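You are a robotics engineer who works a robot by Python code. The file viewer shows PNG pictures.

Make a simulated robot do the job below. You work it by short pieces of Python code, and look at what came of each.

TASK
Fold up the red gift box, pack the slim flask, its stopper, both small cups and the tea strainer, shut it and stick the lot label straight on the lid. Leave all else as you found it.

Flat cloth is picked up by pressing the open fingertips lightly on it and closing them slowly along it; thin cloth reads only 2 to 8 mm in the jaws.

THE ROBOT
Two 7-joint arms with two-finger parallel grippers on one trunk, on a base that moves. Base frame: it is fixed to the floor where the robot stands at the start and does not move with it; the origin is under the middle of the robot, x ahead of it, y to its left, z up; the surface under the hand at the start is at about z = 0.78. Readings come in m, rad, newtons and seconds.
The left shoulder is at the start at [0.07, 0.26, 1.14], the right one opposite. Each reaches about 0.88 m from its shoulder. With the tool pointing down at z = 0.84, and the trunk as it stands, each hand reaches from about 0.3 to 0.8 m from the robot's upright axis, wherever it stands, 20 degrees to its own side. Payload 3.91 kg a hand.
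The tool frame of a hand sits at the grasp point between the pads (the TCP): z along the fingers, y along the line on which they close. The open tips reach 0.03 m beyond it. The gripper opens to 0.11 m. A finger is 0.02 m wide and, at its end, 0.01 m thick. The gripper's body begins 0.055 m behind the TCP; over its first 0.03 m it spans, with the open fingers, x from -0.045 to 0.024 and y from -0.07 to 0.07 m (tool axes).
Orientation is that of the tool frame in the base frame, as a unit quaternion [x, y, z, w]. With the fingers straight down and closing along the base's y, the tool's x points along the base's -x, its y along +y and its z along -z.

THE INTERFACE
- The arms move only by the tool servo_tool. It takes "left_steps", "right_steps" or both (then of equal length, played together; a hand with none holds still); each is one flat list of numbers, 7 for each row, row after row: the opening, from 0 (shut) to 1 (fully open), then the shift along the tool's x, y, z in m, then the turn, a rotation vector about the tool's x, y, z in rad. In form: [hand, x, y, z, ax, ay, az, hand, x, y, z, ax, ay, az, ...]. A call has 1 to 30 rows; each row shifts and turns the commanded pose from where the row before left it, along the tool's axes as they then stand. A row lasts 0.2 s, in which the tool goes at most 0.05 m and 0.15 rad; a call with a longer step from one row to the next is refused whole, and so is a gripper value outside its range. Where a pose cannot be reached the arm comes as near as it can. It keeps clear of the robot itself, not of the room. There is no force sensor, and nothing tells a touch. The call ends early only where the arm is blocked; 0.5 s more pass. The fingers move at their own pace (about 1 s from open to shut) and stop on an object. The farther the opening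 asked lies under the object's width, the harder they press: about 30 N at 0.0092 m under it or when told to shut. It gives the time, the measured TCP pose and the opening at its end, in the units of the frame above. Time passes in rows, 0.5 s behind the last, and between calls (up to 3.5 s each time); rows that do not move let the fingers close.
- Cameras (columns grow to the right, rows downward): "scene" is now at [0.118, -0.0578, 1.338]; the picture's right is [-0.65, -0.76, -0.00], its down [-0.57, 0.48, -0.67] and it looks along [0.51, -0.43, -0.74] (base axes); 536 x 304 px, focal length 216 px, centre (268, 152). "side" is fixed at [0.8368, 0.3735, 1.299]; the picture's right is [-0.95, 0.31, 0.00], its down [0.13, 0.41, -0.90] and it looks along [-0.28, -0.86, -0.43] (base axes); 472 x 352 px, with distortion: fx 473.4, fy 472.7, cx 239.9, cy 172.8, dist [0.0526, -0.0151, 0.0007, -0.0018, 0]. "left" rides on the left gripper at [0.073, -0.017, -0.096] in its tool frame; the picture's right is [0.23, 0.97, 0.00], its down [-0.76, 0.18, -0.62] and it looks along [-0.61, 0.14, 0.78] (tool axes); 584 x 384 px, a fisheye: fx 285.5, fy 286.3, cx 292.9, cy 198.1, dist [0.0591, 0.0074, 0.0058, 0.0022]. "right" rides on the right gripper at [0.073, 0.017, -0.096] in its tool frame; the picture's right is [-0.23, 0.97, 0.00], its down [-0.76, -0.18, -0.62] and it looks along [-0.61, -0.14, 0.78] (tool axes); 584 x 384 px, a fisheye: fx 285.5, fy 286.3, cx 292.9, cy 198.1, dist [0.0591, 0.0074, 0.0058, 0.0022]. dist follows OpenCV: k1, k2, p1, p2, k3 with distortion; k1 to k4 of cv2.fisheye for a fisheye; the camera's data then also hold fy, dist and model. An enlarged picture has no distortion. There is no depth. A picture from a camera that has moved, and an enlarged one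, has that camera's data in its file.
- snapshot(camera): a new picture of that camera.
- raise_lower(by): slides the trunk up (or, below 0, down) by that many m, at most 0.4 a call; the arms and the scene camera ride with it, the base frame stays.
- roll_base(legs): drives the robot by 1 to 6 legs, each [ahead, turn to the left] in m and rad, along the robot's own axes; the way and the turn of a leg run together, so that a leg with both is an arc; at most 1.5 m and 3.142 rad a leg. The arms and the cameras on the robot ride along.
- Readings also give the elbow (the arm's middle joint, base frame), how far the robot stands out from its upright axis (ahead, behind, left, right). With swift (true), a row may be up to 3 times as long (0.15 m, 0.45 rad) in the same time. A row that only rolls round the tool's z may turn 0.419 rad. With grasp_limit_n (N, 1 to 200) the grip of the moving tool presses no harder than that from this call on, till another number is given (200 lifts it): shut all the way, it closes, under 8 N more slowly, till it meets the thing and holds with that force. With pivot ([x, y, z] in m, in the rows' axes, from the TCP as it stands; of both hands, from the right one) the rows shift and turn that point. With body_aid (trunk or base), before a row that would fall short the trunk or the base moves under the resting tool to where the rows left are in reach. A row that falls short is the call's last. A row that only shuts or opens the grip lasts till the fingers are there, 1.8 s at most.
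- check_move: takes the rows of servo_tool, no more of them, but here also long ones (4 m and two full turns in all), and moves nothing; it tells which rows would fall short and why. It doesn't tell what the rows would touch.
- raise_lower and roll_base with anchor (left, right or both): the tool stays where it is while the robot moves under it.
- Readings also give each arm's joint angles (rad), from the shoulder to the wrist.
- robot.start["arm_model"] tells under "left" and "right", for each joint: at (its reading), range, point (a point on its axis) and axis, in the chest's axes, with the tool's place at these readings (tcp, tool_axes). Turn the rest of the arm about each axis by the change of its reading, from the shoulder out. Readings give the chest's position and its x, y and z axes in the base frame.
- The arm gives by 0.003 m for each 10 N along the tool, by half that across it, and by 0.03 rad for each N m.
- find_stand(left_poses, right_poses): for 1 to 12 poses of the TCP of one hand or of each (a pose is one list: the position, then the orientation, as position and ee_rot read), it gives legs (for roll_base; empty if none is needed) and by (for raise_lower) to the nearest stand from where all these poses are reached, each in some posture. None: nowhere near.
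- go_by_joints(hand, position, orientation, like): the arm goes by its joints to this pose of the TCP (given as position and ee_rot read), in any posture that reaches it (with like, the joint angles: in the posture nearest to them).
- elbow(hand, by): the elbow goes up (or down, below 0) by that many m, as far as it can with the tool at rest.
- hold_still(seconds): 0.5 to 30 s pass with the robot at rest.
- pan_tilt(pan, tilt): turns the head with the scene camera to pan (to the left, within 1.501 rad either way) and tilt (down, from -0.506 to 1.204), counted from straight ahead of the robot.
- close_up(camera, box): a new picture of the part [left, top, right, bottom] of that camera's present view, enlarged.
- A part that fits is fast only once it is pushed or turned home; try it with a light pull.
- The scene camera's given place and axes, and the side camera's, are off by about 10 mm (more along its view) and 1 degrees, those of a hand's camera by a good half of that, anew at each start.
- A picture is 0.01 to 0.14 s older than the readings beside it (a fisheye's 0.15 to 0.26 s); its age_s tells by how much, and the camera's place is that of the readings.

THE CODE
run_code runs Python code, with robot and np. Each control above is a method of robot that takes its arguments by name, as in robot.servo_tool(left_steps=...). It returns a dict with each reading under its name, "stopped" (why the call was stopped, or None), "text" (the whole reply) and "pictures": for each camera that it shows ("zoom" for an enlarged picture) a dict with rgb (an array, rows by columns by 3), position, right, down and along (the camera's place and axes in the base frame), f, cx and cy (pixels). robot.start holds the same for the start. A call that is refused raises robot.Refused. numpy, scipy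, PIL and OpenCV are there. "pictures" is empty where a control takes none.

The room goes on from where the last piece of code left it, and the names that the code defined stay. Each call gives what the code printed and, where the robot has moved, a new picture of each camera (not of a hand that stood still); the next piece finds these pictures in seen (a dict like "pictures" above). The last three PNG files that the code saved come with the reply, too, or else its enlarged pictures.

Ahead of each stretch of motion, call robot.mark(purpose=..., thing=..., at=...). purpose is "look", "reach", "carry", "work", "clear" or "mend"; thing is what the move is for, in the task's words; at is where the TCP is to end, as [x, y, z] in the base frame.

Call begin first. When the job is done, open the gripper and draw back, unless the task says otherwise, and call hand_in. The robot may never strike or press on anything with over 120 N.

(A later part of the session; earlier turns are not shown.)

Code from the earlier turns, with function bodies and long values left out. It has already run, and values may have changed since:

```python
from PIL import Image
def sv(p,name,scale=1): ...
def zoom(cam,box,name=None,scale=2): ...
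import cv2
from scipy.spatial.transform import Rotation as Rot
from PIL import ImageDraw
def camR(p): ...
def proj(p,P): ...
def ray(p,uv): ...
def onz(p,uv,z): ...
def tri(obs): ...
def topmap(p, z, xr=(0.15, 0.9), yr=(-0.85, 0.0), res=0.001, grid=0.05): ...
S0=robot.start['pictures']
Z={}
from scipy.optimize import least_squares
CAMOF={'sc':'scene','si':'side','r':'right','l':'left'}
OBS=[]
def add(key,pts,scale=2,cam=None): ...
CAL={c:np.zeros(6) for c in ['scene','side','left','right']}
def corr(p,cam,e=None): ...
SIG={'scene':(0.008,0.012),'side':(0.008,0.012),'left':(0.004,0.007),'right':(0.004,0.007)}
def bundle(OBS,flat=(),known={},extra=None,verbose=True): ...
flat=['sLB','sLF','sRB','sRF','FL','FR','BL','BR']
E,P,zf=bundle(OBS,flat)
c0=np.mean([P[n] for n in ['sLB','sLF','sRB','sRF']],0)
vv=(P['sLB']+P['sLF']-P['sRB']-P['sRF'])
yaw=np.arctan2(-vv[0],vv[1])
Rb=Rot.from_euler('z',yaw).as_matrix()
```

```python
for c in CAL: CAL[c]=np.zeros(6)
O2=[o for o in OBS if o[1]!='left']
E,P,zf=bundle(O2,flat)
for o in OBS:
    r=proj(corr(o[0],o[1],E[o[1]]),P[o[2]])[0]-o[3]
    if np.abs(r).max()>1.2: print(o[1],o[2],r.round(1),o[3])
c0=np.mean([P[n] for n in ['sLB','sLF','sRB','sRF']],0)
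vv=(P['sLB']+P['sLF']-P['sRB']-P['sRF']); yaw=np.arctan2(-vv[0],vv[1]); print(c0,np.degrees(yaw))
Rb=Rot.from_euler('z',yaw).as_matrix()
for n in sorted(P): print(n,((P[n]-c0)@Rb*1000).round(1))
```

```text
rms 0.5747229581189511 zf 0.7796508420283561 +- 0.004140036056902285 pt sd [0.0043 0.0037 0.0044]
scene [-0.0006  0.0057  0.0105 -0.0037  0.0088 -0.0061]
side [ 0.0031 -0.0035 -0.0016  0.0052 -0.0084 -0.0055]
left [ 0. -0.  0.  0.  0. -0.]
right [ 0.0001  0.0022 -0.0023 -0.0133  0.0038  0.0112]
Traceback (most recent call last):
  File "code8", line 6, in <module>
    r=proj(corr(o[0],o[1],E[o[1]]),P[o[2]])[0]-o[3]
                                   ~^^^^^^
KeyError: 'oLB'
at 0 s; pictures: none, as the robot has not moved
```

```python
for o in OBS:
    if o[2] not in P: continue
    r=proj(corr(o[0],o[1],E[o[1]]),P[o[2]])[0]-o[3]
    if np.abs(r).max()>1.2: print(o[1],o[2],r.round(1),o[3])
c0=np.mean([P[n] for n in ['sLB','sLF','sRB','sRF']],0)
vv=(P['sLB']+P['sLF']-P['sRB']-P['sRF']); yaw=np.arctan2(-vv[0],vv[1]); print(c0,np.degrees(yaw))
Rb=Rot.from_euler('z',yaw).as_matrix()
for n in sorted(P): print(n,((P[n]-c0)@Rb*1000).round(1))
im=Image.fromarray(S0['left']['rgb']).resize((1168,768)); d=ImageDraw.Draw(im)
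for n in P:
    u,v=proj(S0['left'],P[n])[0]*2; d.ellipse([u-3,v-3,u+3,v+3],outline='blue'); d.text((u+4,v),n,fill='blue')
im.save('a.png')
```

```text
scene eLF2 [-1.5 -0.3] [327.25 274.75]
side FL [-1.6 -0.1] [240.25 189.75]
side FR [-2.3  0. ] [315.25 167.75]
right FL [ 0.3 -1.5] [170.25 193.25]
left eLF2 [-2.1 25.4] [405.25  81.25]
left eLF1 [-4.  18.8] [437.75 142.25]
left FL [ 2.9 18.2] [319.75 168.25]
left sLF [ 2.8 16.2] [314.25 231.25]
left sLB [2.9 8.9] [314.75 344.75]
left oLF [-2.8 10.7] [430.25 256.25]
left iLF [-4.6  8. ] [514.75 330.75]
left iLB [-2.7  2.1] [470.75 464.75]
left BL [2.3 6.8] [319.25 388.75]
left eLB1 [-0.1  2.7] [386.25 472.75]
left eLB2 [-1.3  3.4] [367.25 470.75]
left wL2 [0.6 1.6] [368.75 519.75]
left wL1 [1.1 2. ] [364.75 546.75]
left lL [2.2 3.3] [312.75 540.75]
left hL [3.4 4.9] [311.25 450.25]
left BR [ -54.7 -104.2] [ 19.25 308.75]
[ 0.4252 -0.4365  0.7796] -17.91479908219564
BL [ 84.9 131.6   0. ]
BR [  84.7 -131.5   -0.1]
FL [-84.3 131.9   0. ]
FR [ -83.2 -131.3    0.1]
eLB1 [145.5 208.1  -0.5]
eLB2 [157.7 184.2  -0. ]
eLF1 [-144.9  208.6   -0.7]
eLF2 [-157.2  183.5   -0.7]
eRB1 [ 146.7 -210.    -0.7]
eRB2 [ 158.2 -184.1    0.6]
fL [-162.9  131.3   -0.9]
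fR [-163.  -130.8    0.1]
hL [166.  123.5  -0.7]
hR [ 165.6 -124.    -0.2]
iLB [ 75.7 301.9   0.1]
iLF [-75.5 301.9  -1.5]
iRB [  76.4 -302.4    0.2]
iRF [ -76.4 -301.5    0.8]
lL [324.5 122.5  -0.6]
lR [ 324.8 -124.    -0.6]
oLF [-82.9 216.1  -1.2]
oRB [  83.5 -217.2   -0.5]
oRF [ -83.4 -215.9    0.2]
sLB [ 43.3 127.8  -0. ]
sLF [-43.3 127.7  -0. ]
sRB [  43.5 -127.9    0. ]
sRF [ -43.5 -127.6    0. ]
wL1 [291.8 194.7  -0.6]
wL2 [233.6 195.1  -0.1]
wR1 [ 292.2 -196.1   -0.2]
wR2 [ 233.7 -195.3   -0. ]
at 0 s; pictures: a.png
```

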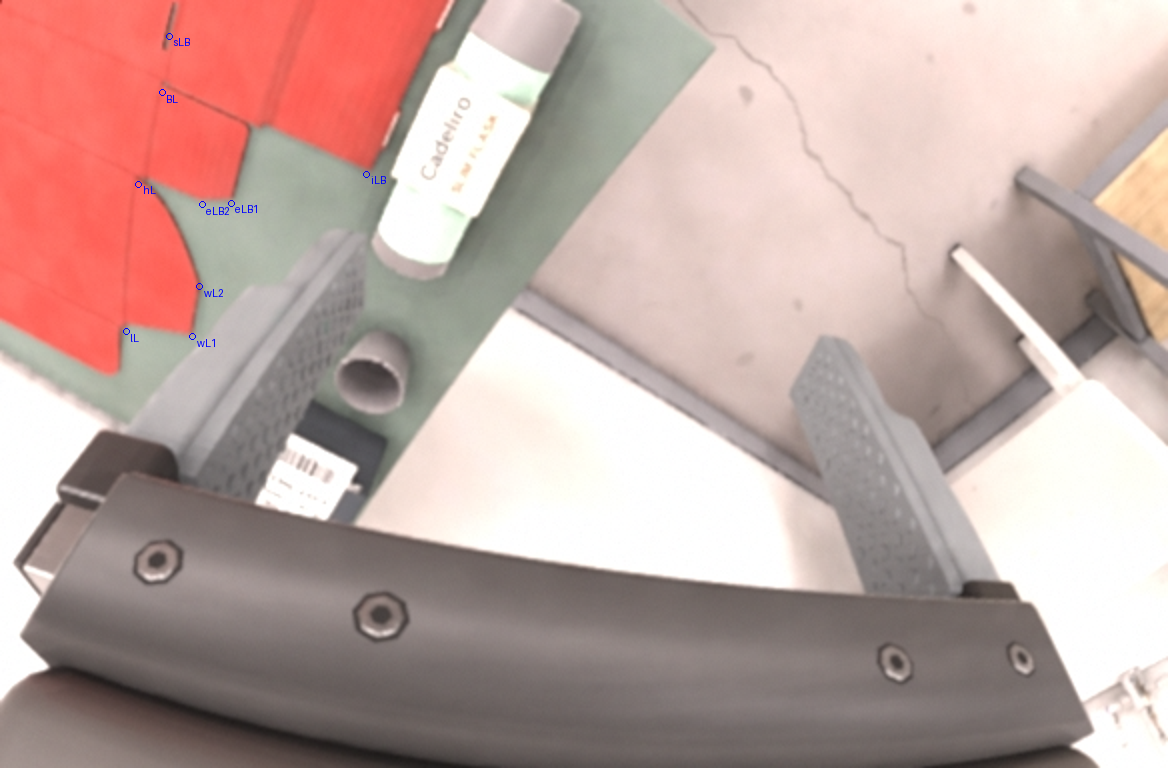

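```python
OBS=[(o[0],o[1],'hR' if (o[1]=='left' and o[2]=='BR') else o[2],o[3]) for o in OBS]
E,P,zf=bundle(OBS,flat); CAL.update(E)
c0=np.mean([P[n] for n in ['sLB','sLF','sRB','sRF']],0)
vv=(P['sLB']+P['sLF']-P['sRB']-P['sRF']); yaw=np.arctan2(-vv[0],vv[1]); print(c0,np.degrees(yaw))
Z['si_g']=zoom('side',[290,50,472,240],'a.png')
Z['sc_g']=zoom('scene',[0,30,180,165],'b.png')
Z['sc_g2']=zoom('scene',[260,0,380,95],'c.png')
```

```text
rms 0.648794935445564 zf 0.7825687397712425 +- 0.0038656060177653024 pt sd [0.0036 0.0029 0.004 ]
scene [-0.0015  0.0045  0.005  -0.006   0.0106 -0.0049]
side [ 0.0026 -0.0054 -0.0048  0.0056 -0.0049 -0.0065]
left [-0.0025 -0.0028  0.0058 -0.0043 -0.0014 -0.0086]
right [ 0.0009  0.0024 -0.0067 -0.0114  0.0032  0.0136]
[ 0.4221 -0.4348  0.7826] -18.020939768114772
at 0 s; pictures: a.png, b.png, c.png
```

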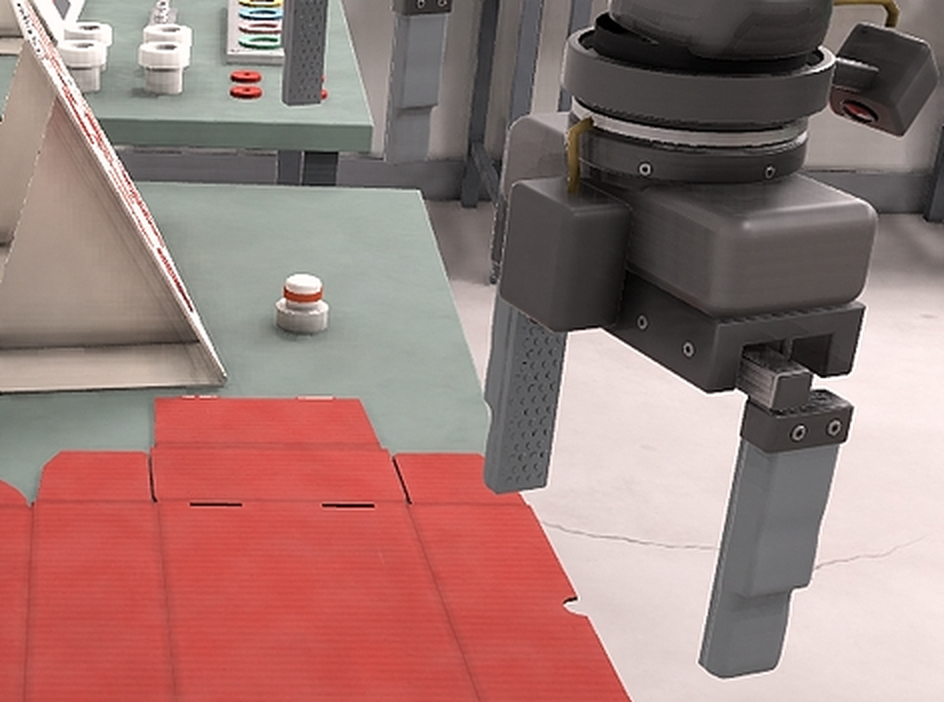

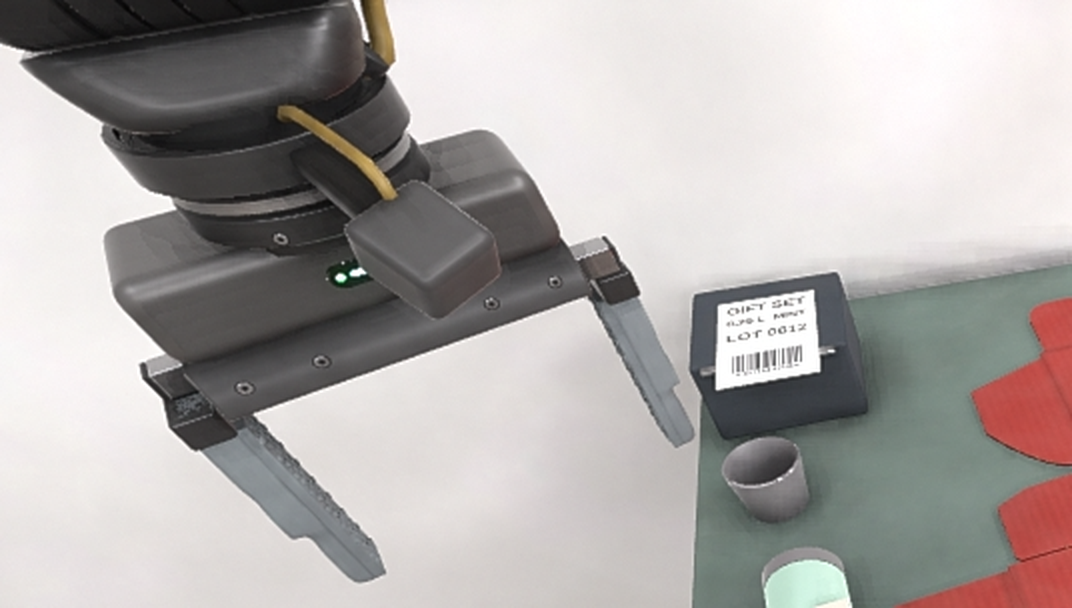

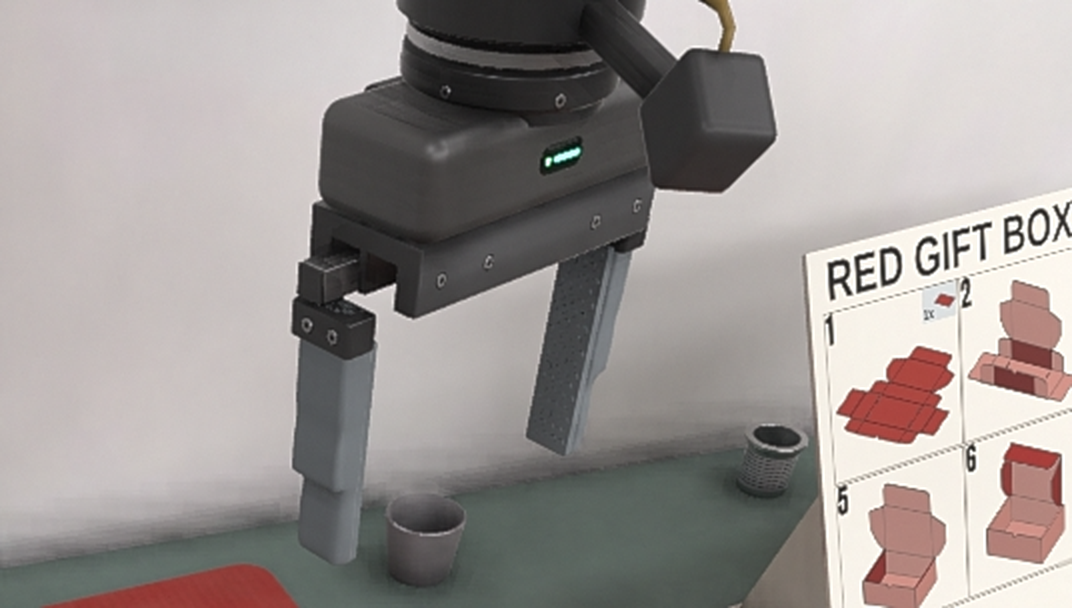

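```python
def mosaic(zs,name,cols=2):
    h=max(z['rgb'].shape[0] for z in zs); w=max(z['rgb'].shape[1] for z in zs)
    rows=(len(zs)+cols-1)//cols; im=Image.new('RGB',(w*cols,h*rows))
    for i,z in enumerate(zs): im.paste(Image.fromarray(z['rgb']),((i%cols)*w,(i//cols)*h))
    im.save(name); print('tile',w,h)
Z['sc_f1']=zoom('scene',[40,128,129,178]); Z['sc_f2']=zoom('scene',[110,95,199,145]); Z['sc_f3']=zoom('scene',[265,50,354,100])
mosaic([Z['sc_f1'],Z['sc_f2'],Z['sc_f3']],'a.png')
Z['si_f1']=zoom('side',[335,150,413,208]); Z['si_f2']=zoom('side',[390,190,468,248]); Z['si_f3']=zoom('side',[285,45,363,103])
mosaic([Z['si_f1'],Z['si_f2'],Z['si_f3']],'b.png')
Z['r_f1']=zoom('right',[140,140,220,220]); Z['r_f2']=zoom('right',[365,95,445,175]); Z['l_f1']=zoom('left',[130,100,210,180]); Z['l_f2']=zoom('left',[375,155,455,235])
mosaic([Z['r_f1'],Z['r_f2'],Z['l_f1'],Z['l_f2']],'c.png')
```

```text
tile 536 304
tile 472 351
tile 584 584
at 0 s; pictures: a.png, b.png, c.png
```

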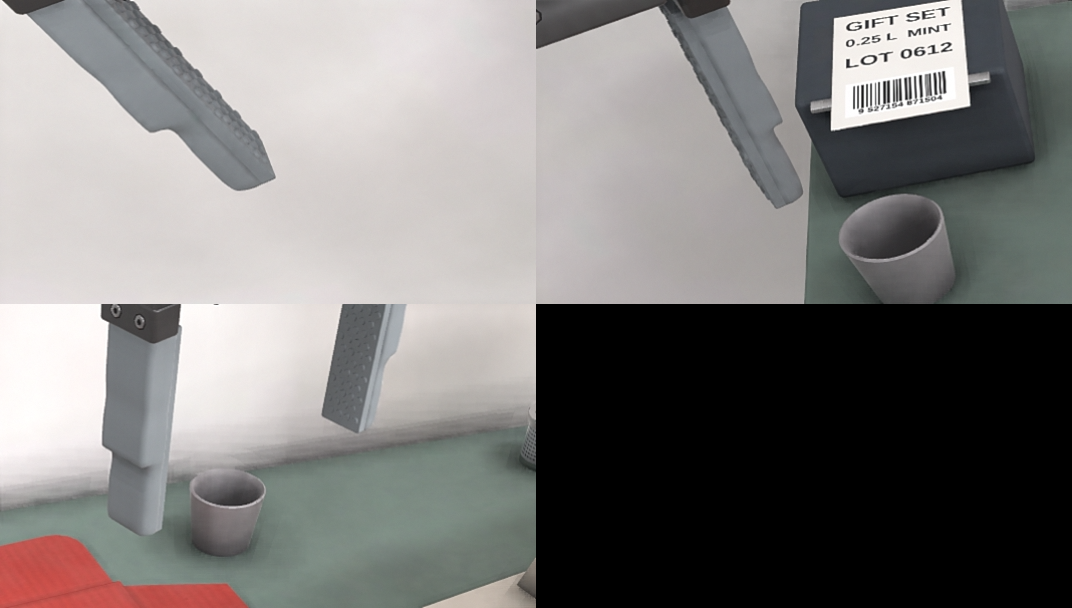

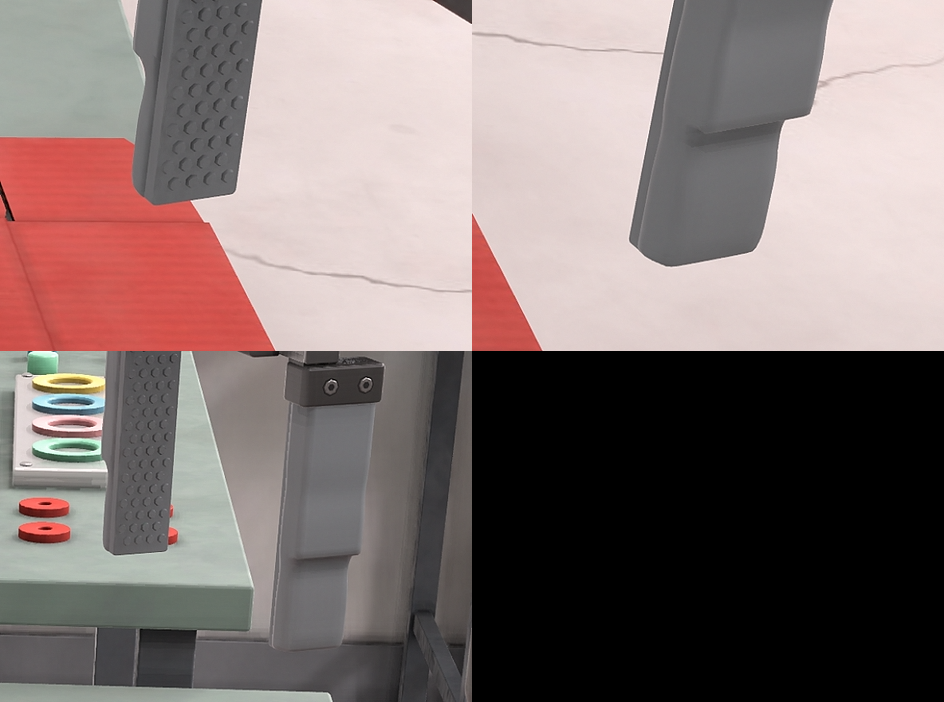

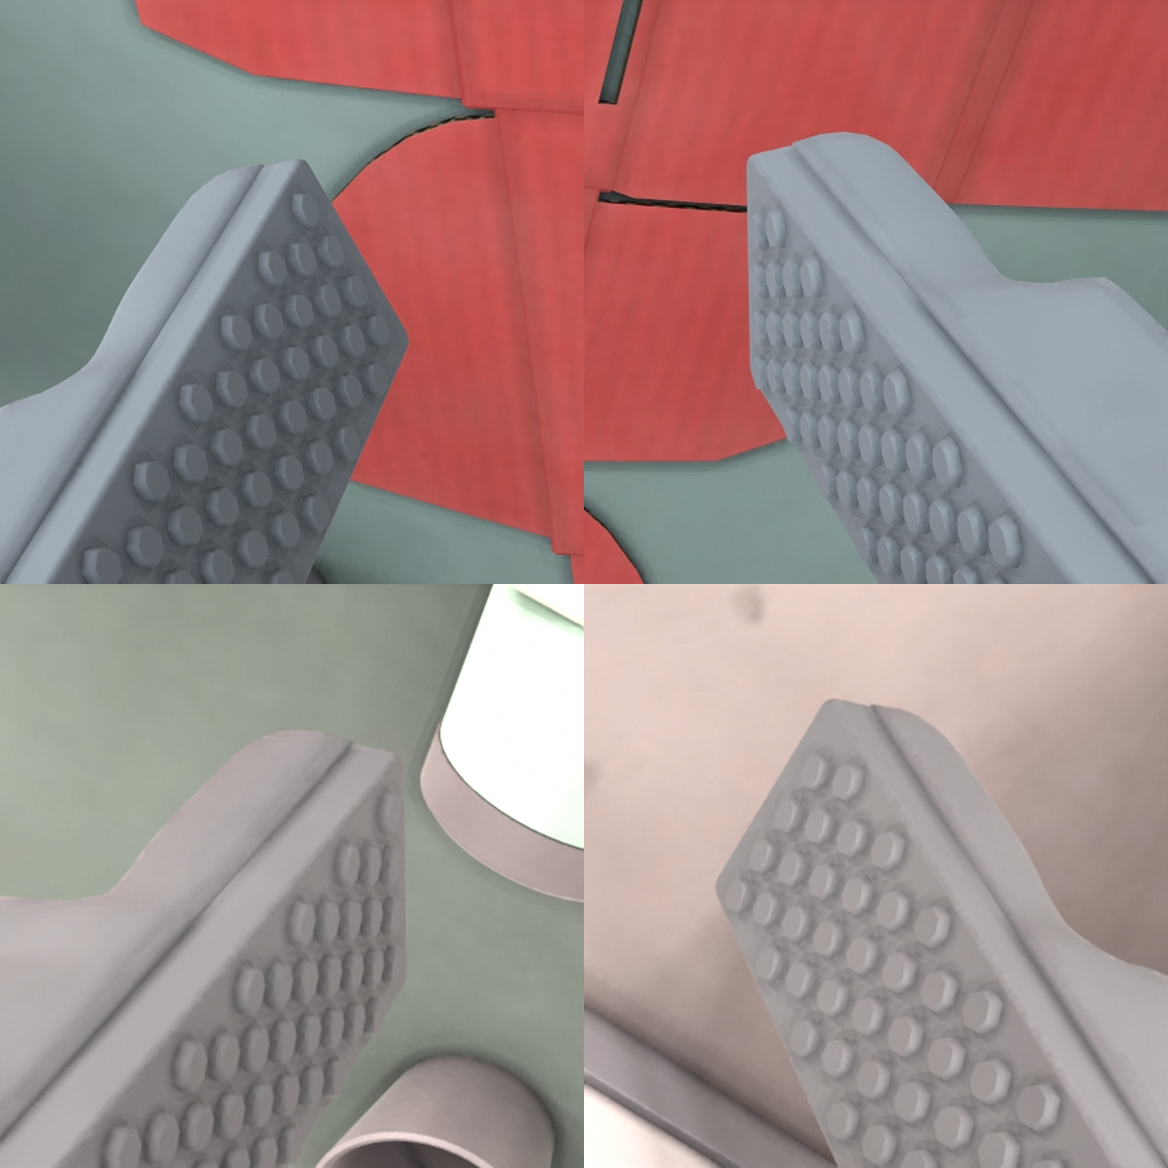

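```python
def pose_of(r,h): return np.array(r[h+'_position'],float),Rot.from_quat(r[h+'_ee_rot']).as_matrix()
KN={}
def padpts(r,tag):
    for h in ['left','right']:
        p,R=pose_of(r,h); w=r[h+'_width']/2+0.0005
        for sx,a in ((1,'+'),(-1,'-')):
            for sy,b in ((1,'+'),(-1,'-')): KN[tag+h[0]+a+b]=p+R@np.array([sx*0.0095,sy*w,0.0297])
padpts(robot.start,'0')
add('r_f1',{'0r+-':(303,158),'0r--':(409,340)},1); add('r_f2',{'0r++':(163,157),'0r-+':(167,372)},1)
add('l_f1',{'0l+-':(402,168),'0l--':(407,401)},1); add('l_f2',{'0l++':(245,113),'0l-+':(130,303)},1)
add('si_f1',{'0l--':(153,205),'0l+-':(236,194)},1); add('si_f3',{'0r--':(114,204),'0r+-':(167,200)},1)
add('sc_f1',{'0l++':(276,178)},1); add('sc_f2',{'0l+-':(240,208)},1); add('sc_f3',{'0r--':(321,113),'0r+-':(359,129)},1)
E,P,zf=bundle(OBS,flat,KN); CAL.update(E)
for o in OBS:
    if o[2] in KN: print(o[1],o[2],(proj(corr(o[0],o[1]),KN[o[2]])[0]-o[3]).round(1))
c0=np.mean([P[n] for n in ['sLB','sLF','sRB','sRF']],0)
vv=(P['sLB']+P['sLF']-P['sRB']-P['sRF']); yaw=np.arctan2(-vv[0],vv[1]); print(c0,np.degrees(yaw))
Rb=Rot.from_euler('z',yaw).as_matrix()
for n in sorted(P): print(n,((P[n]-c0)@Rb*1000).round(1),end='; ')
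```

```text
rms 1.0092548122603946 zf 0.7840258132334067 +- 0.0004939969116449385 pt sd [0.0009 0.0005 0.001 ]
scene [-0.0055  0.0022  0.01   -0.0077  0.0092 -0.0055]
side [ 0.0013 -0.0054 -0.002   0.0039 -0.005  -0.0079]
left [-0.0021 -0.0004  0.0108  0.     -0.0018 -0.0099]
right [ 0.0034  0.0049 -0.0013 -0.0073  0.0081  0.0148]
right 0r+- [0.6 1.1]
right 0r-- [-0.2 -0.6]
right 0r++ [-0.2 -0.1]
right 0r-+ [-0.3 -0.5]
left 0l+- [0.8 1.6]
left 0l-- [-1.4 -6.3]
left 0l++ [-0.8  1.7]
left 0l-+ [ 1.6 -1.3]
side 0l-- [1.1 0.3]
side 0l+- [-1.1 -0.5]
side 0r-- [ 0.4 -0.8]
side 0r+- [-0.2 -0.8]
scene 0l++ [ 0.  -1.1]
scene 0l+- [-1.1  1.2]
scene 0r-- [ 1.2 -0.9]
scene 0r+- [-0.9  1. ]
[ 0.426  -0.4306  0.784 ] -17.96458953659066
BL [ 84.3 130.4  -0.1]; BR [  83.9 -130.1   -0.2]; FL [-83.3 130.8   0.1]; FR [ -82.3 -130.3    0.1]; eLB1 [144.9 207.   -0.8]; eLB2 [156.8 183.4  -0.4]; eLF1 [-143.7  207.4   -0.3]; eLF2 [-156.1  182.1   -0.2]; eRB1 [ 145.3 -207.8   -1.2]; eRB2 [ 156.8 -182.2    0. ]; fL [-161.7  130.2   -0.5]; fR [-162.1 -129.5    0.7]; hL [165.  122.3  -1.2]; hR [ 164.2 -122.8   -0.7]; iLB [ 75.7 300.2  -0.5]; iLF [-75.  299.7  -0.7]; iRB [  75.5 -298.7    0.2]; iRF [ -75.5 -297.9    1.2]; lL [322.6 121.6  -1.7]; lR [ 322.6 -122.8   -1.6]; oLB [ 82.5 215.3  -1. ]; oLF [-82.  214.9  -0.8]; oRB [  82.7 -214.8   -0.7]; oRF [ -82.5 -213.7    0.5]; sLB [ 43.1 126.7  -0. ]; sLF [-43.1 126.5  -0. ]; sRB [  43.1 -126.6   -0. ]; sRF [ -43.1 -126.5    0.1]; wL1 [290.2 193.4  -1.5]; wL2 [232.3 193.8  -0.8]; wR1 [ 290.1 -194.4   -1.2]; wR2 [ 232.  -193.6   -0.9];
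at 0 s; pictures: none, as the robot has not moved
```

```python
C0=c0.copy(); C0[2]=0; YAW=yaw; RB=Rot.from_euler('z',YAW).as_matrix()
def W(u,v,z): return C0+RB@np.array([u,v,z])
def Bx(p): return (np.asarray(p)-C0)@RB
def bmap(p,z,ur=(-0.25,0.55),vr=(-0.7,0.5),res=0.001,grid=0.05):
    us=np.arange(ur[1],ur[0],-res); vs=np.arange(vr[1],vr[0],-res)
    U,V=np.meshgrid(us,vs,indexing='ij'); Pw=C0+np.c_[U.ravel(),V.ravel(),np.full(U.size,z)]@RB.T
    uv=proj(p,Pw).astype(np.float32)
    im=cv2.remap(np.asarray(p['rgb']).astype(np.uint8),uv[:,0].reshape(U.shape),uv[:,1].reshape(U.shape),cv2.INTER_CUBIC)
    im=Image.fromarray(im); d=ImageDraw.Draw(im)
    if grid:
        for gx in np.arange(np.ceil(ur[0]/grid)*grid,ur[1],grid):
            v=(ur[1]-gx)/res; d.text((0,v-5),'%.2f'%gx,fill=(255,255,0))
            for gy in np.arange(np.ceil(vr[0]/grid)*grid,vr[1],grid):
                u=(vr[1]-gy)/res; d.line([u-3,v,u+3,v],fill=(255,255,0)); d.line([u,v-3,u,v+3],fill=(255,255,0))
        for gy in np.arange(np.ceil(vr[0]/grid)*grid,vr[1],grid):
            u=(vr[1]-gy)/res; d.text((u-12,0),'%.2f'%gy,fill=(255,255,0))
    return im
bmap(corr(S0['scene'],'scene'),0.781).save('a.png')
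Z['sc_o1']=zoom('scene',[135,85,224,150]); Z['sc_o2']=zoom('scene',[140,145,229,220]); Z['sc_o3']=zoom('scene',[285,55,374,105]); Z['sc_o4']=zoom('scene',[365,100,454,150])
mosaic([Z['sc_o%d'%i] for i in (1,2,3,4)],'b.png')
Z['si_o1']=zoom('side',[30,240,220,352]); Z['si_o2']=zoom('side',[250,260,410,352]); Z['si_o3']=zoom('side',[130,105,220,180]); Z['si_o4']=zoom('side',[270,105,348,163])
mosaic([Z['si_o%d'%i] for i in (1,2,3,4)],'c.png')
```

```text
tile 536 304
tile 472 351
at 0 s; pictures: a.png, b.png, c.png
```

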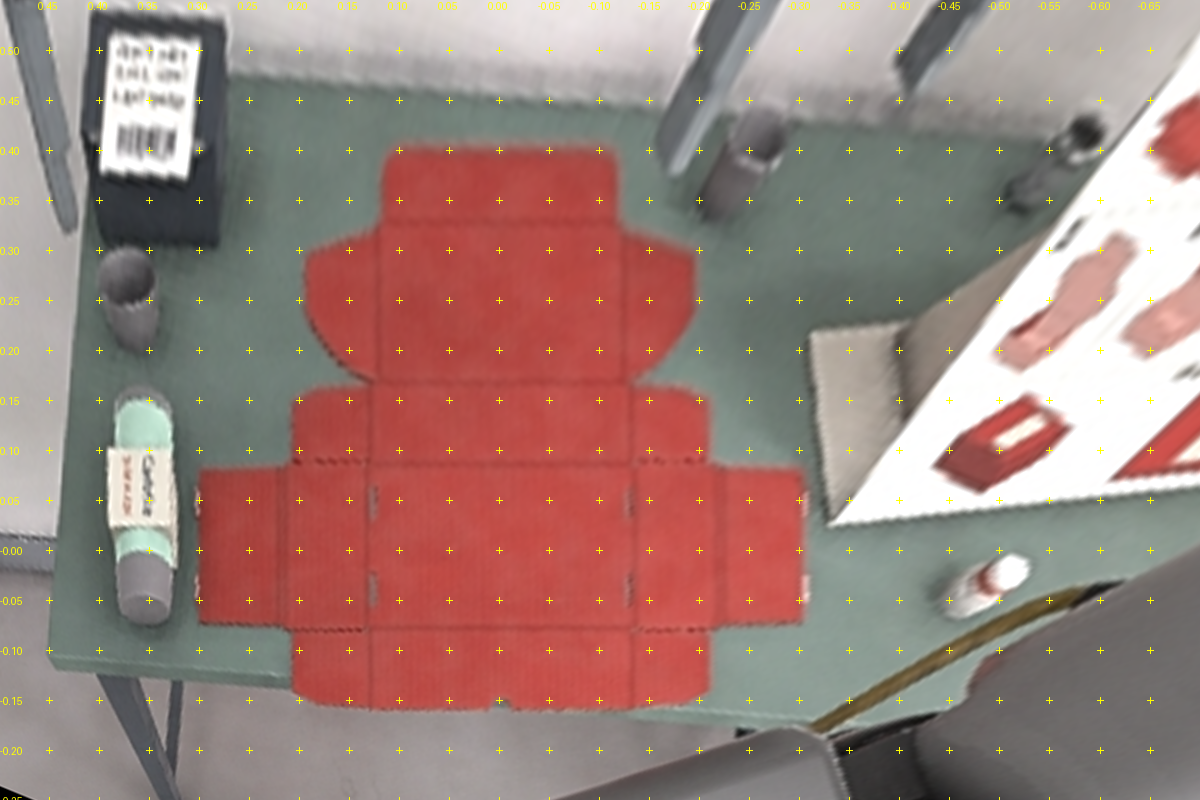

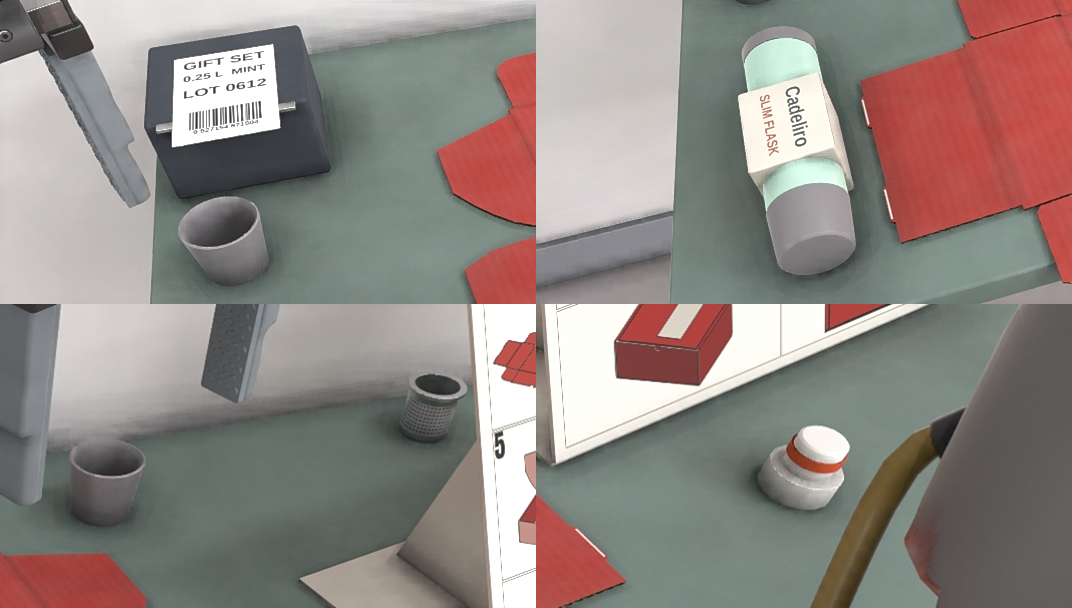

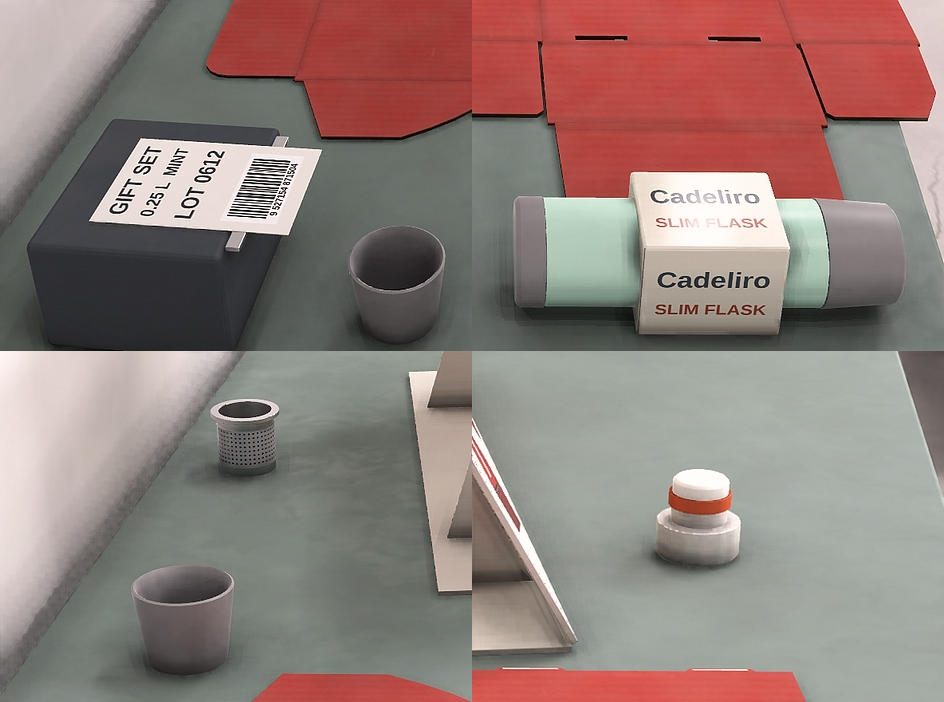

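```python
AM=robot.start['arm_model']
def rv(a,t):
    a=np.asarray(a,float); a=a/np.linalg.norm(a); K=np.array([[0,-a[2],a[1]],[a[2],0,-a[0]],[-a[1],a[0],0]])
    return np.eye(3)+np.sin(t)*K+(1-np.cos(t))*K@K
def fk(h,q):
    m=AM[h]; R=np.eye(3); t=np.zeros(3); pts=[];ax=[]
    for i in range(7):
        p=np.array(m['point'][i]); a=np.array(m['axis'][i]); pts.append(R@p+t); ax.append(R@a)
        Ri=rv(a,q[i]-m['at'][i]); t=R@(p-Ri@p)+t; R=R@Ri
    return R@np.array(m['tcp'])+t, R@np.array(m['tool_axes']).T, np.array(pts), np.array(ax)
def ik(h,p,R,q0,it=120,pull=0.02):
    rg=np.array(AM[h]['range']); q=np.clip(np.array(q0,float),rg[:,0],rg[:,1]); mid=rg.mean(1); half=(rg[:,1]-rg[:,0])/2
    for k in range(it):
        pp,RR,pts,ax=fk(h,q); e=np.r_[p-pp,0.3*Rot.from_matrix(R@RR.T).as_rotvec()]
        J=np.r_[np.cross(ax,pp-pts).T,0.3*ax.T]
        w=np.ones(7)
        for _ in range(2):
            Jw=J*w; Ji=Jw.T@np.linalg.inv(Jw@Jw.T+1e-4*np.eye(6)); dq=w*(Ji@e)
            lim=((q<=rg[:,0]+1e-4)&(dq<0))|((q>=rg[:,1]-1e-4)&(dq>0)); w[lim]=0
        if k<it-15:
            x=(q-mid)/half; dq=dq+w*((np.eye(7)-Ji@Jw)@(-pull*np.sign(x)*np.abs(x)**7*5))
        s=np.abs(dq).max(); q=np.clip(q+dq*min(1,0.3/max(s,1e-9)),rg[:,0],rg[:,1])
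    pp,RR,pts,ax=fk(h,q)
    return q,np.linalg.norm(p-pp),np.linalg.norm(Rot.from_matrix(R@RR.T).as_rotvec()),pts
for h in AM:
    q=AM[h]['at']; pp,RR,pts,ax=fk(h,q); print(h,np.linalg.norm(np.diff(np.r_[pts,[pp]],axis=0),axis=1), np.linalg.norm(pts[3]-pts[1]),np.linalg.norm(pts[5]-pts[3]))
sc=corr(S0['scene'],'scene'); si=corr(S0['side'],'side')
Z['sc_card']=zoom('scene',[330,15,460,135]); Z['si_card']=zoom('side',[190,0,320,165])
mosaic([Z['sc_card'],Z['si_card']],'a.png')
```

```text
left [0.0723 0.1135 0.2667 0.2342 0.0775 0.055  0.135 ] 0.37970740050728535 0.2933437914802357
right [0.0724 0.1135 0.2666 0.2341 0.0775 0.055  0.135 ] 0.37964347748907795 0.27319811492761076
tile 536 351
at 0 s; pictures: a.png
```

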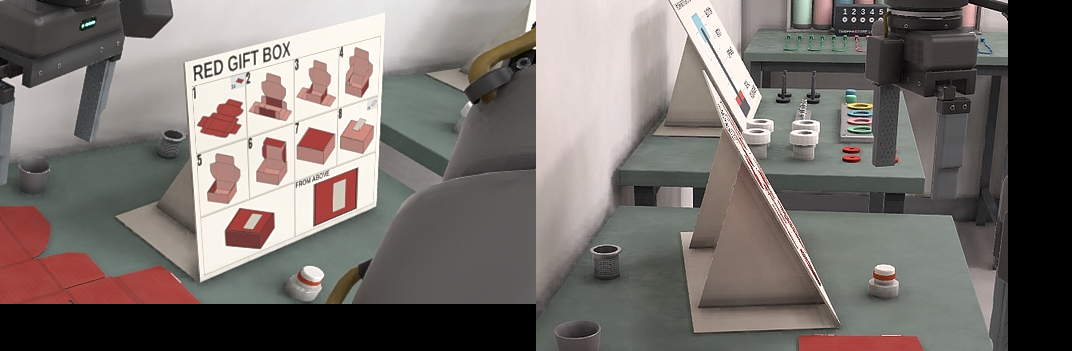

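```python
def cz(k): return corr(Z[k],CAMOF[k.split('_')[0]])
def T(*a):
    X,res=tri([(cz(k),uv) for k,uv in a]); return Bx(X).round(4),(res*1000).round(1)
def OZ(k,uv,z): return Bx(onz(cz(k),uv,z)[0]).round(4)
print('card BL',T(('sc_card',(200,280)),('si_card',(303,326))))
print('card TR',T(('sc_card',(385,12)),('si_card',(167,70))))
print('card TL',T(('sc_card',(184,62)),('si_card',(182,108))))
print('card BR',OZ('sc_card',(377,205),0.781),'plate',T(('sc_card',(116,217)),('si_card',(157,332))),OZ('si_card',(144,232),0.782))
print('cupL rim',T(('sc_o1',(219,221)),('si_o1',(397,257))))
print('cupR rim',T(('sc_o3',(107,457-304)),('si_o3',(183,584-351))))
print('strainer rim',T(('sc_o3',(438,385-304)),('si_o3',(244,409-351))))
print('stopper top',T(('sc_o4',(824-536,438-304)),('si_o4',(701-472,479-351))))
print('label',T(('sc_o1',(172,146)),('si_o1',(288,235))),T(('sc_o1',(280,128)),('si_o1',(321,149))),T(('sc_o1',(174,59)),('si_o1',(90,219))),T(('sc_o1',(274,44)),('si_o1',(141,138))))
print('sleeve',T(('sc_o2',(738-536,95)),('si_o2',(640-472,247))),T(('sc_o2',(818-536,74)),('si_o2',(631-472,173))),T(('sc_o2',(750-536,170)),('si_o2',(789-472,247))),T(('sc_o2',(835-536,147)),('si_o2',(766-472,173))))
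print('table edge',OZ('r_b',(615/2,239/2),0.7812),OZ('r_b',(1160/2,373/2),0.7812),OZ('sc_b',(975/2,352/2),0.7812),OZ('si_b',(745/2,586/2),0.7812),OZ('si_c',(735/2,0),0.7812))
```

```text
card BL (array([ 0.0223, -0.3286,  0.7863]), array([1., 1.]))
card TR (array([ 0.2145, -0.7274,  1.0464]), array([0.6, 0.6]))
card TL (array([ 0.1751, -0.3133,  1.0571]), array([11.9, 11.9]))
card BR [ 0.0714 -0.7605  0.781 ] plate (array([ 0.2115, -0.3096,  0.7822]), array([1., 1.])) [ 0.2557 -0.7309  0.782 ]
cupL rim (array([0.216 , 0.3628, 0.8254]), array([0., 0.]))
cupR rim (array([ 0.3449, -0.2178,  0.8255]), array([0., 0.]))
strainer rim (array([ 0.3515, -0.5234,  0.8213]), array([0.5, 0.5]))
stopper top (array([-0.0499, -0.4542,  0.8218]), array([0.6, 0.6]))
label (array([0.273 , 0.3802, 0.8561]), array([0.1, 0.1])) (array([0.2668, 0.3046, 0.856 ]), array([0.6, 0.6])) (array([0.3852, 0.3705, 0.857 ]), array([0.2, 0.2])) (array([0.3798, 0.2942, 0.8555]), array([0.1, 0.1]))
sleeve (array([0.0502, 0.3776, 0.8359]), array([1.1, 1.1])) (array([0.0487, 0.3232, 0.8352]), array([0.7, 0.7])) (array([-0.0192,  0.3767,  0.8374]), array([0.2, 0.2])) (array([-0.0197,  0.3223,  0.8357]), array([0.5, 0.5]))
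table edge [-0.1267  0.2095  0.7812] [-0.1088  0.421   0.7812] [-0.175  -0.3662  0.7812] [-0.1281  0.2075  0.7812] [-0.1829 -0.4455  0.7812]
at 0 s; pictures: none, as the robot has not moved
```

```python
d2r=np.pi/180
def nrm(v): v=np.asarray(v,float); return v/np.linalg.norm(v)
def ori(z,x):
    z=nrm(z); x=np.asarray(x,float); x=nrm(x-z*(x@z)); return np.c_[x,np.cross(z,x),z]
RX=lambda a: rv([1,0,0],a*d2r); RY=lambda a: rv([0,1,0],a*d2r); RZ=lambda a: rv([0,0,1],a*d2r)
ZT=0.7812; Z0=0.784
rng=np.random.default_rng(0)
def ik_all(h,p,R,n=14):
    rg=np.array(AM[h]['range']); out=[]
    for k in range(n):
        q,e,er,pts=ik(h,p,R,rg[:,0]+rng.random(7)*(rg[:,1]-rg[:,0]),it=80)
        if e<0.002 and er<0.02 and not any(np.abs(q-o[0]).max()<0.5 for o in out): out.append((q,pts[3]))
    return out
D=0.55; ch=1.14
def inchest(p): return np.array([p[0]+D,p[1],p[2]-ch])
psi=30
for sgn in (1,-1):
    R0=ori([np.cos(psi*d2r),-np.sin(psi*d2r),0],[0,sgn,0]); tip=np.array([-0.145,0.085,0.7826]); H=np.array([-0.0835,0,Z0])
    p0=tip-0.03*R0[:,2]
    sols=ik_all('left',inchest(p0+[0.085,0,0]),R0)
    for q,el in sols:
        print('sgn',sgn,'start',q.round(2),el.round(2))
        for th in (0,30,60,90,115):
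            q,e,er,pts=ik('left',inchest(H+RY(th)@(p0-H)),RY(th)@R0,q,it=50); print('    ',th,q.round(2),round(e,3),round(er,3),pts[3].round(2))
```

```text
sgn 1 start [-0.27 -0.03 -0.07  1.98 -0.47 -0.15 -1.55] [-0.    0.25 -0.37]
     0 [-0.49  0.06 -0.17  2.13 -0.35 -0.07 -1.58] 0.0 0.0 [-0.08  0.28 -0.35]
     30 [-0.21  0.27 -0.33  2.45 -0.46 -0.96 -0.83] 0.0 0.0 [ 0.02  0.35 -0.37]
     60 [ 1.47  0.65 -1.81  2.42 -0.82 -0.78  1.3 ] 0.0 0.0 [ 0.39  0.47 -0.04]
     90 [ 1.57  0.62 -1.71  2.03 -0.93  0.03  1.39] 0.0 0.0 [ 0.4   0.46 -0.01]
     115 [ 1.57  0.46 -1.78  1.53 -1.03  0.61  1.29] 0.0 0.0 [ 0.42  0.4  -0.01]
sgn 1 start [-0.01  0.48 -0.85  1.99  0.38 -0.14 -1.3 ] [ 0.09  0.42 -0.35]
     0 [-0.2   0.53 -0.92  2.13  0.48 -0.08 -1.45] 0.0 0.0 [ 0.02  0.43 -0.34]
     30 [ 0.03  0.58 -0.93  2.45  0.33 -0.97 -1.05] 0.0 0.0 [ 0.1   0.45 -0.33]
     60 [ 1.66  0.59 -2.09  2.42 -0.55 -0.79  1.25] 0.0 0.0 [0.4  0.45 0.01]
     90 [ 1.66  0.61 -1.85  2.03 -0.81  0.05  1.41] 0.0 0.0 [0.4  0.45 0.02]
     115 [ 1.6   0.46 -1.83  1.54 -0.99  0.62  1.31] 0.0 0.0 [0.42 0.4  0.  ]
sgn 1 start [ 0.38  0.63 -1.51  1.96  0.9  -0.22 -1.16] [ 0.19  0.46 -0.3 ]
     0 [ 0.14  0.64 -1.46  2.12  0.94 -0.12 -1.39] 0.0 0.0 [ 0.12  0.46 -0.32]
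     30 [ 0.29  0.66 -1.35  2.46  0.78 -0.95 -1.18] 0.0 0.0 [ 0.17  0.47 -0.3 ]
     60 [ 1.66  0.59 -2.1   2.42 -0.55 -0.79  1.25] 0.0 0.0 [0.4  0.45 0.01]
     90 [ 1.66  0.6  -1.86  2.03 -0.81  0.05  1.41] 0.0 0.0 [0.4  0.45 0.02]
     115 [ 1.6   0.46 -1.83  1.54 -0.99  0.62  1.32] 0.0 0.0 [0.42 0.4  0.  ]
sgn -1 start [ 0.07  0.54 -1.    1.98  0.51 -0.16  1.88] [ 0.11  0.43 -0.34]
     0 [-0.11  0.57 -1.06  2.13  0.61 -0.09  1.71] 0.0 0.0 [ 0.05  0.44 -0.33]
     30 [ 0.11  0.62 -1.07  2.45  0.49 -0.96  2.04] 0.0 0.0 [ 0.12  0.46 -0.32]
     60 [ 1.41  0.43 -2.57  2.51  1.09 -1.23  3.  ] 0.036 0.19 [ 0.41  0.4  -0.08]
     90 [ 0.22 -0.4   0.19  2.05 -0.11 -2.01  1.57] 0.104 0.288 [ 0.17  0.12 -0.34]
     115 [ 0.66 -0.4   0.24  1.25  0.24 -2.01  1.6 ] 0.136 0.227 [ 0.31  0.12 -0.26]
sgn -1 start [-0.27 -0.05 -0.04  1.98 -0.51 -0.16  1.59] [-0.    0.24 -0.37]
     0 [-0.5   0.04 -0.15  2.13 -0.37 -0.07  1.56] 0.0 0.0 [-0.08  0.27 -0.35]
     30 [-0.2   0.29 -0.37  2.45 -0.41 -0.96  2.3 ] 0.0 0.0 [ 0.03  0.36 -0.36]
     60 [ 1.41  0.43 -2.57  2.51  1.09 -1.23  3.  ] 0.036 0.19 [ 0.41  0.4  -0.08]
     90 [ 0.22 -0.4   0.19  2.05 -0.11 -2.01  1.57] 0.104 0.288 [ 0.17  0.12 -0.34]
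     115 [ 0.66 -0.4   0.24  1.25  0.24 -2.01  1.6 ] 0.136 0.227 [ 0.31  0.12 -0.26]
at 0 s; pictures: none, as the robot has not moved
```

```python
robot.mark(purpose='reach',thing='red gift box',at=[0.42,-0.43,1.15])
TH=YAW-4.85*d2r
tgt=C0[:2]-0.58*np.array([np.cos(TH),np.sin(TH)])
hd=np.arctan2(-tgt[1],-tgt[0]); L=np.linalg.norm(tgt); print(tgt,hd,L,TH)
r=robot.roll_base(legs=[[0,float(hd)],[-float(L),0],[0,float(TH-hd)]]); print(r['text'])
r=robot.raise_lower(by=0.08)
r=robot.pan_tilt(pan=0.0,tilt=0.95); print(r['text'])
```

```text
[-0.1086 -0.2057] 1.084968629382667 0.23261131538877464 -0.3981897049045543
time_s: 8.4
left_position: [0.3619, -0.4348, 1.067]
left_ee_rot: [0.196, 0.981, 0.0, 0.0]
left_width: 0.1101
left_joint angles: [2.36, -0.204, -2.257, 1.421, -0.794, 0.88, -3.005]
left_elbow: [0.2708, -0.1888, 1.389]
right_position: [0.1162, -0.7647, 1.0951]
right_ee_rot: [0.195, 0.981, 0.0, 0.0]
right_width: 0.1097
right_joint angles: [-0.323, 2.377, 0.422, 1.998, -1.176, 0.66, 2.443]
right_elbow: [-0.1299, -0.7503, 1.3969]
trunk travel left (down, up): [-0.65, 0.29]
robot x, y, heading: [-0.1064, -0.2066, -0.394]
stands out: [0.57, 0.284, 0.327, 0.597]
chest position: [-0.1088, -0.2062, 1.1404]
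chest axes: [[0.9239, -0.3825, -0.0001], [0.3825, 0.9239, 0.0005], [-0.0001, -0.0005, 1.0]]
head pan, tilt: [-0.703, 0.838]
time_s: 11.4
left_position: [0.3623, -0.435, 1.146]
left_ee_rot: [0.196, 0.981, 0.0, 0.0]
left_width: 0.1101
left_joint angles: [2.363, -0.204, -2.257, 1.419, -0.796, 0.885, -3.009]
left_elbow: [0.2692, -0.1866, 1.4646]
right_position: [0.117, -0.7645, 1.1755]
right_ee_rot: [0.195, 0.981, 0.0, 0.0]
right_width: 0.1097
right_joint angles: [-0.319, 2.379, 0.421, 1.997, -1.178, 0.665, 2.44]
right_elbow: [-0.136, -0.7492, 1.4776]
trunk travel left (down, up): [-0.73, 0.21]
robot x, y, heading: [-0.1064, -0.2066, -0.394]
stands out: [0.57, 0.284, 0.327, 0.596]
chest position: [-0.1087, -0.2063, 1.2177]
chest axes: [[0.9241, -0.3821, -0.0001], [0.3821, 0.9241, 0.0003], [0.0, -0.0003, 1.0]]
head pan, tilt: [0.0, 0.949]
at 11 s; pictures: scene, right, left, side
```

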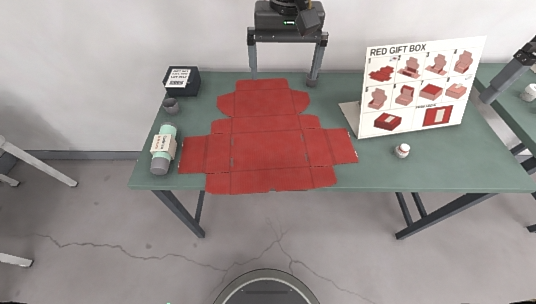

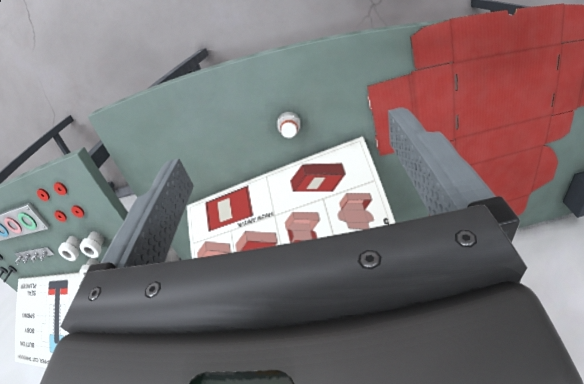

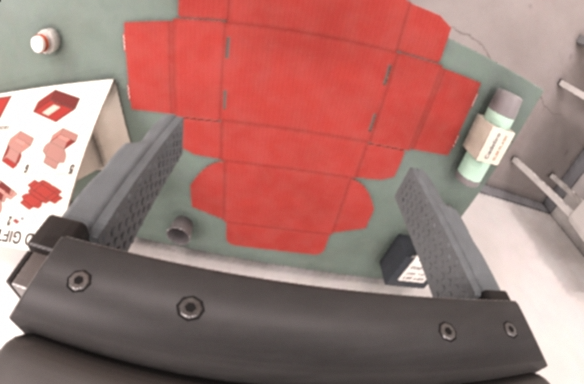

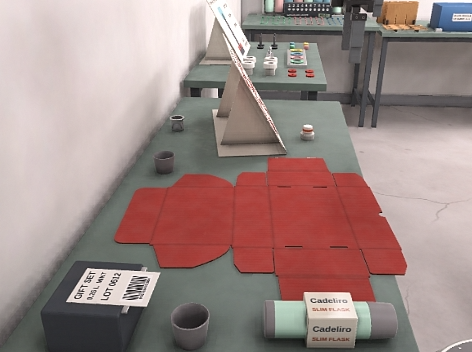

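```python
R1=r
def overlay(z,cam,pts,name=None,scale=2,col='blue'):
    q=corr(z,cam); im=Image.fromarray(z['rgb']); im=im.resize((im.width*scale,im.height*scale),Image.LANCZOS); d=ImageDraw.Draw(im)
    for n,X in pts.items():
        u,v=(proj(q,X)[0]+0.5)*scale-0.5
        if 0<u<im.width and 0<v<im.height: d.ellipse([u-2,v-2,u+2,v+2],outline=col); d.text((u+6,v+4),n,fill=col)
    if name: im.save(name)
    return im
Z['sc_2a']=zoom('scene',[170,70,370,200]); Z['l_2a']=zoom('left',[115,0,310,200]); Z['l_2b']=zoom('left',[310,0,500,200])
overlay(Z['sc_2a'],'scene',P,'a.png'); overlay(Z['l_2a'],'left',P,'b.png'); overlay(Z['l_2b'],'left',P,'c.png')
```

```text
at 11 s; pictures: a.png, b.png, c.png
```

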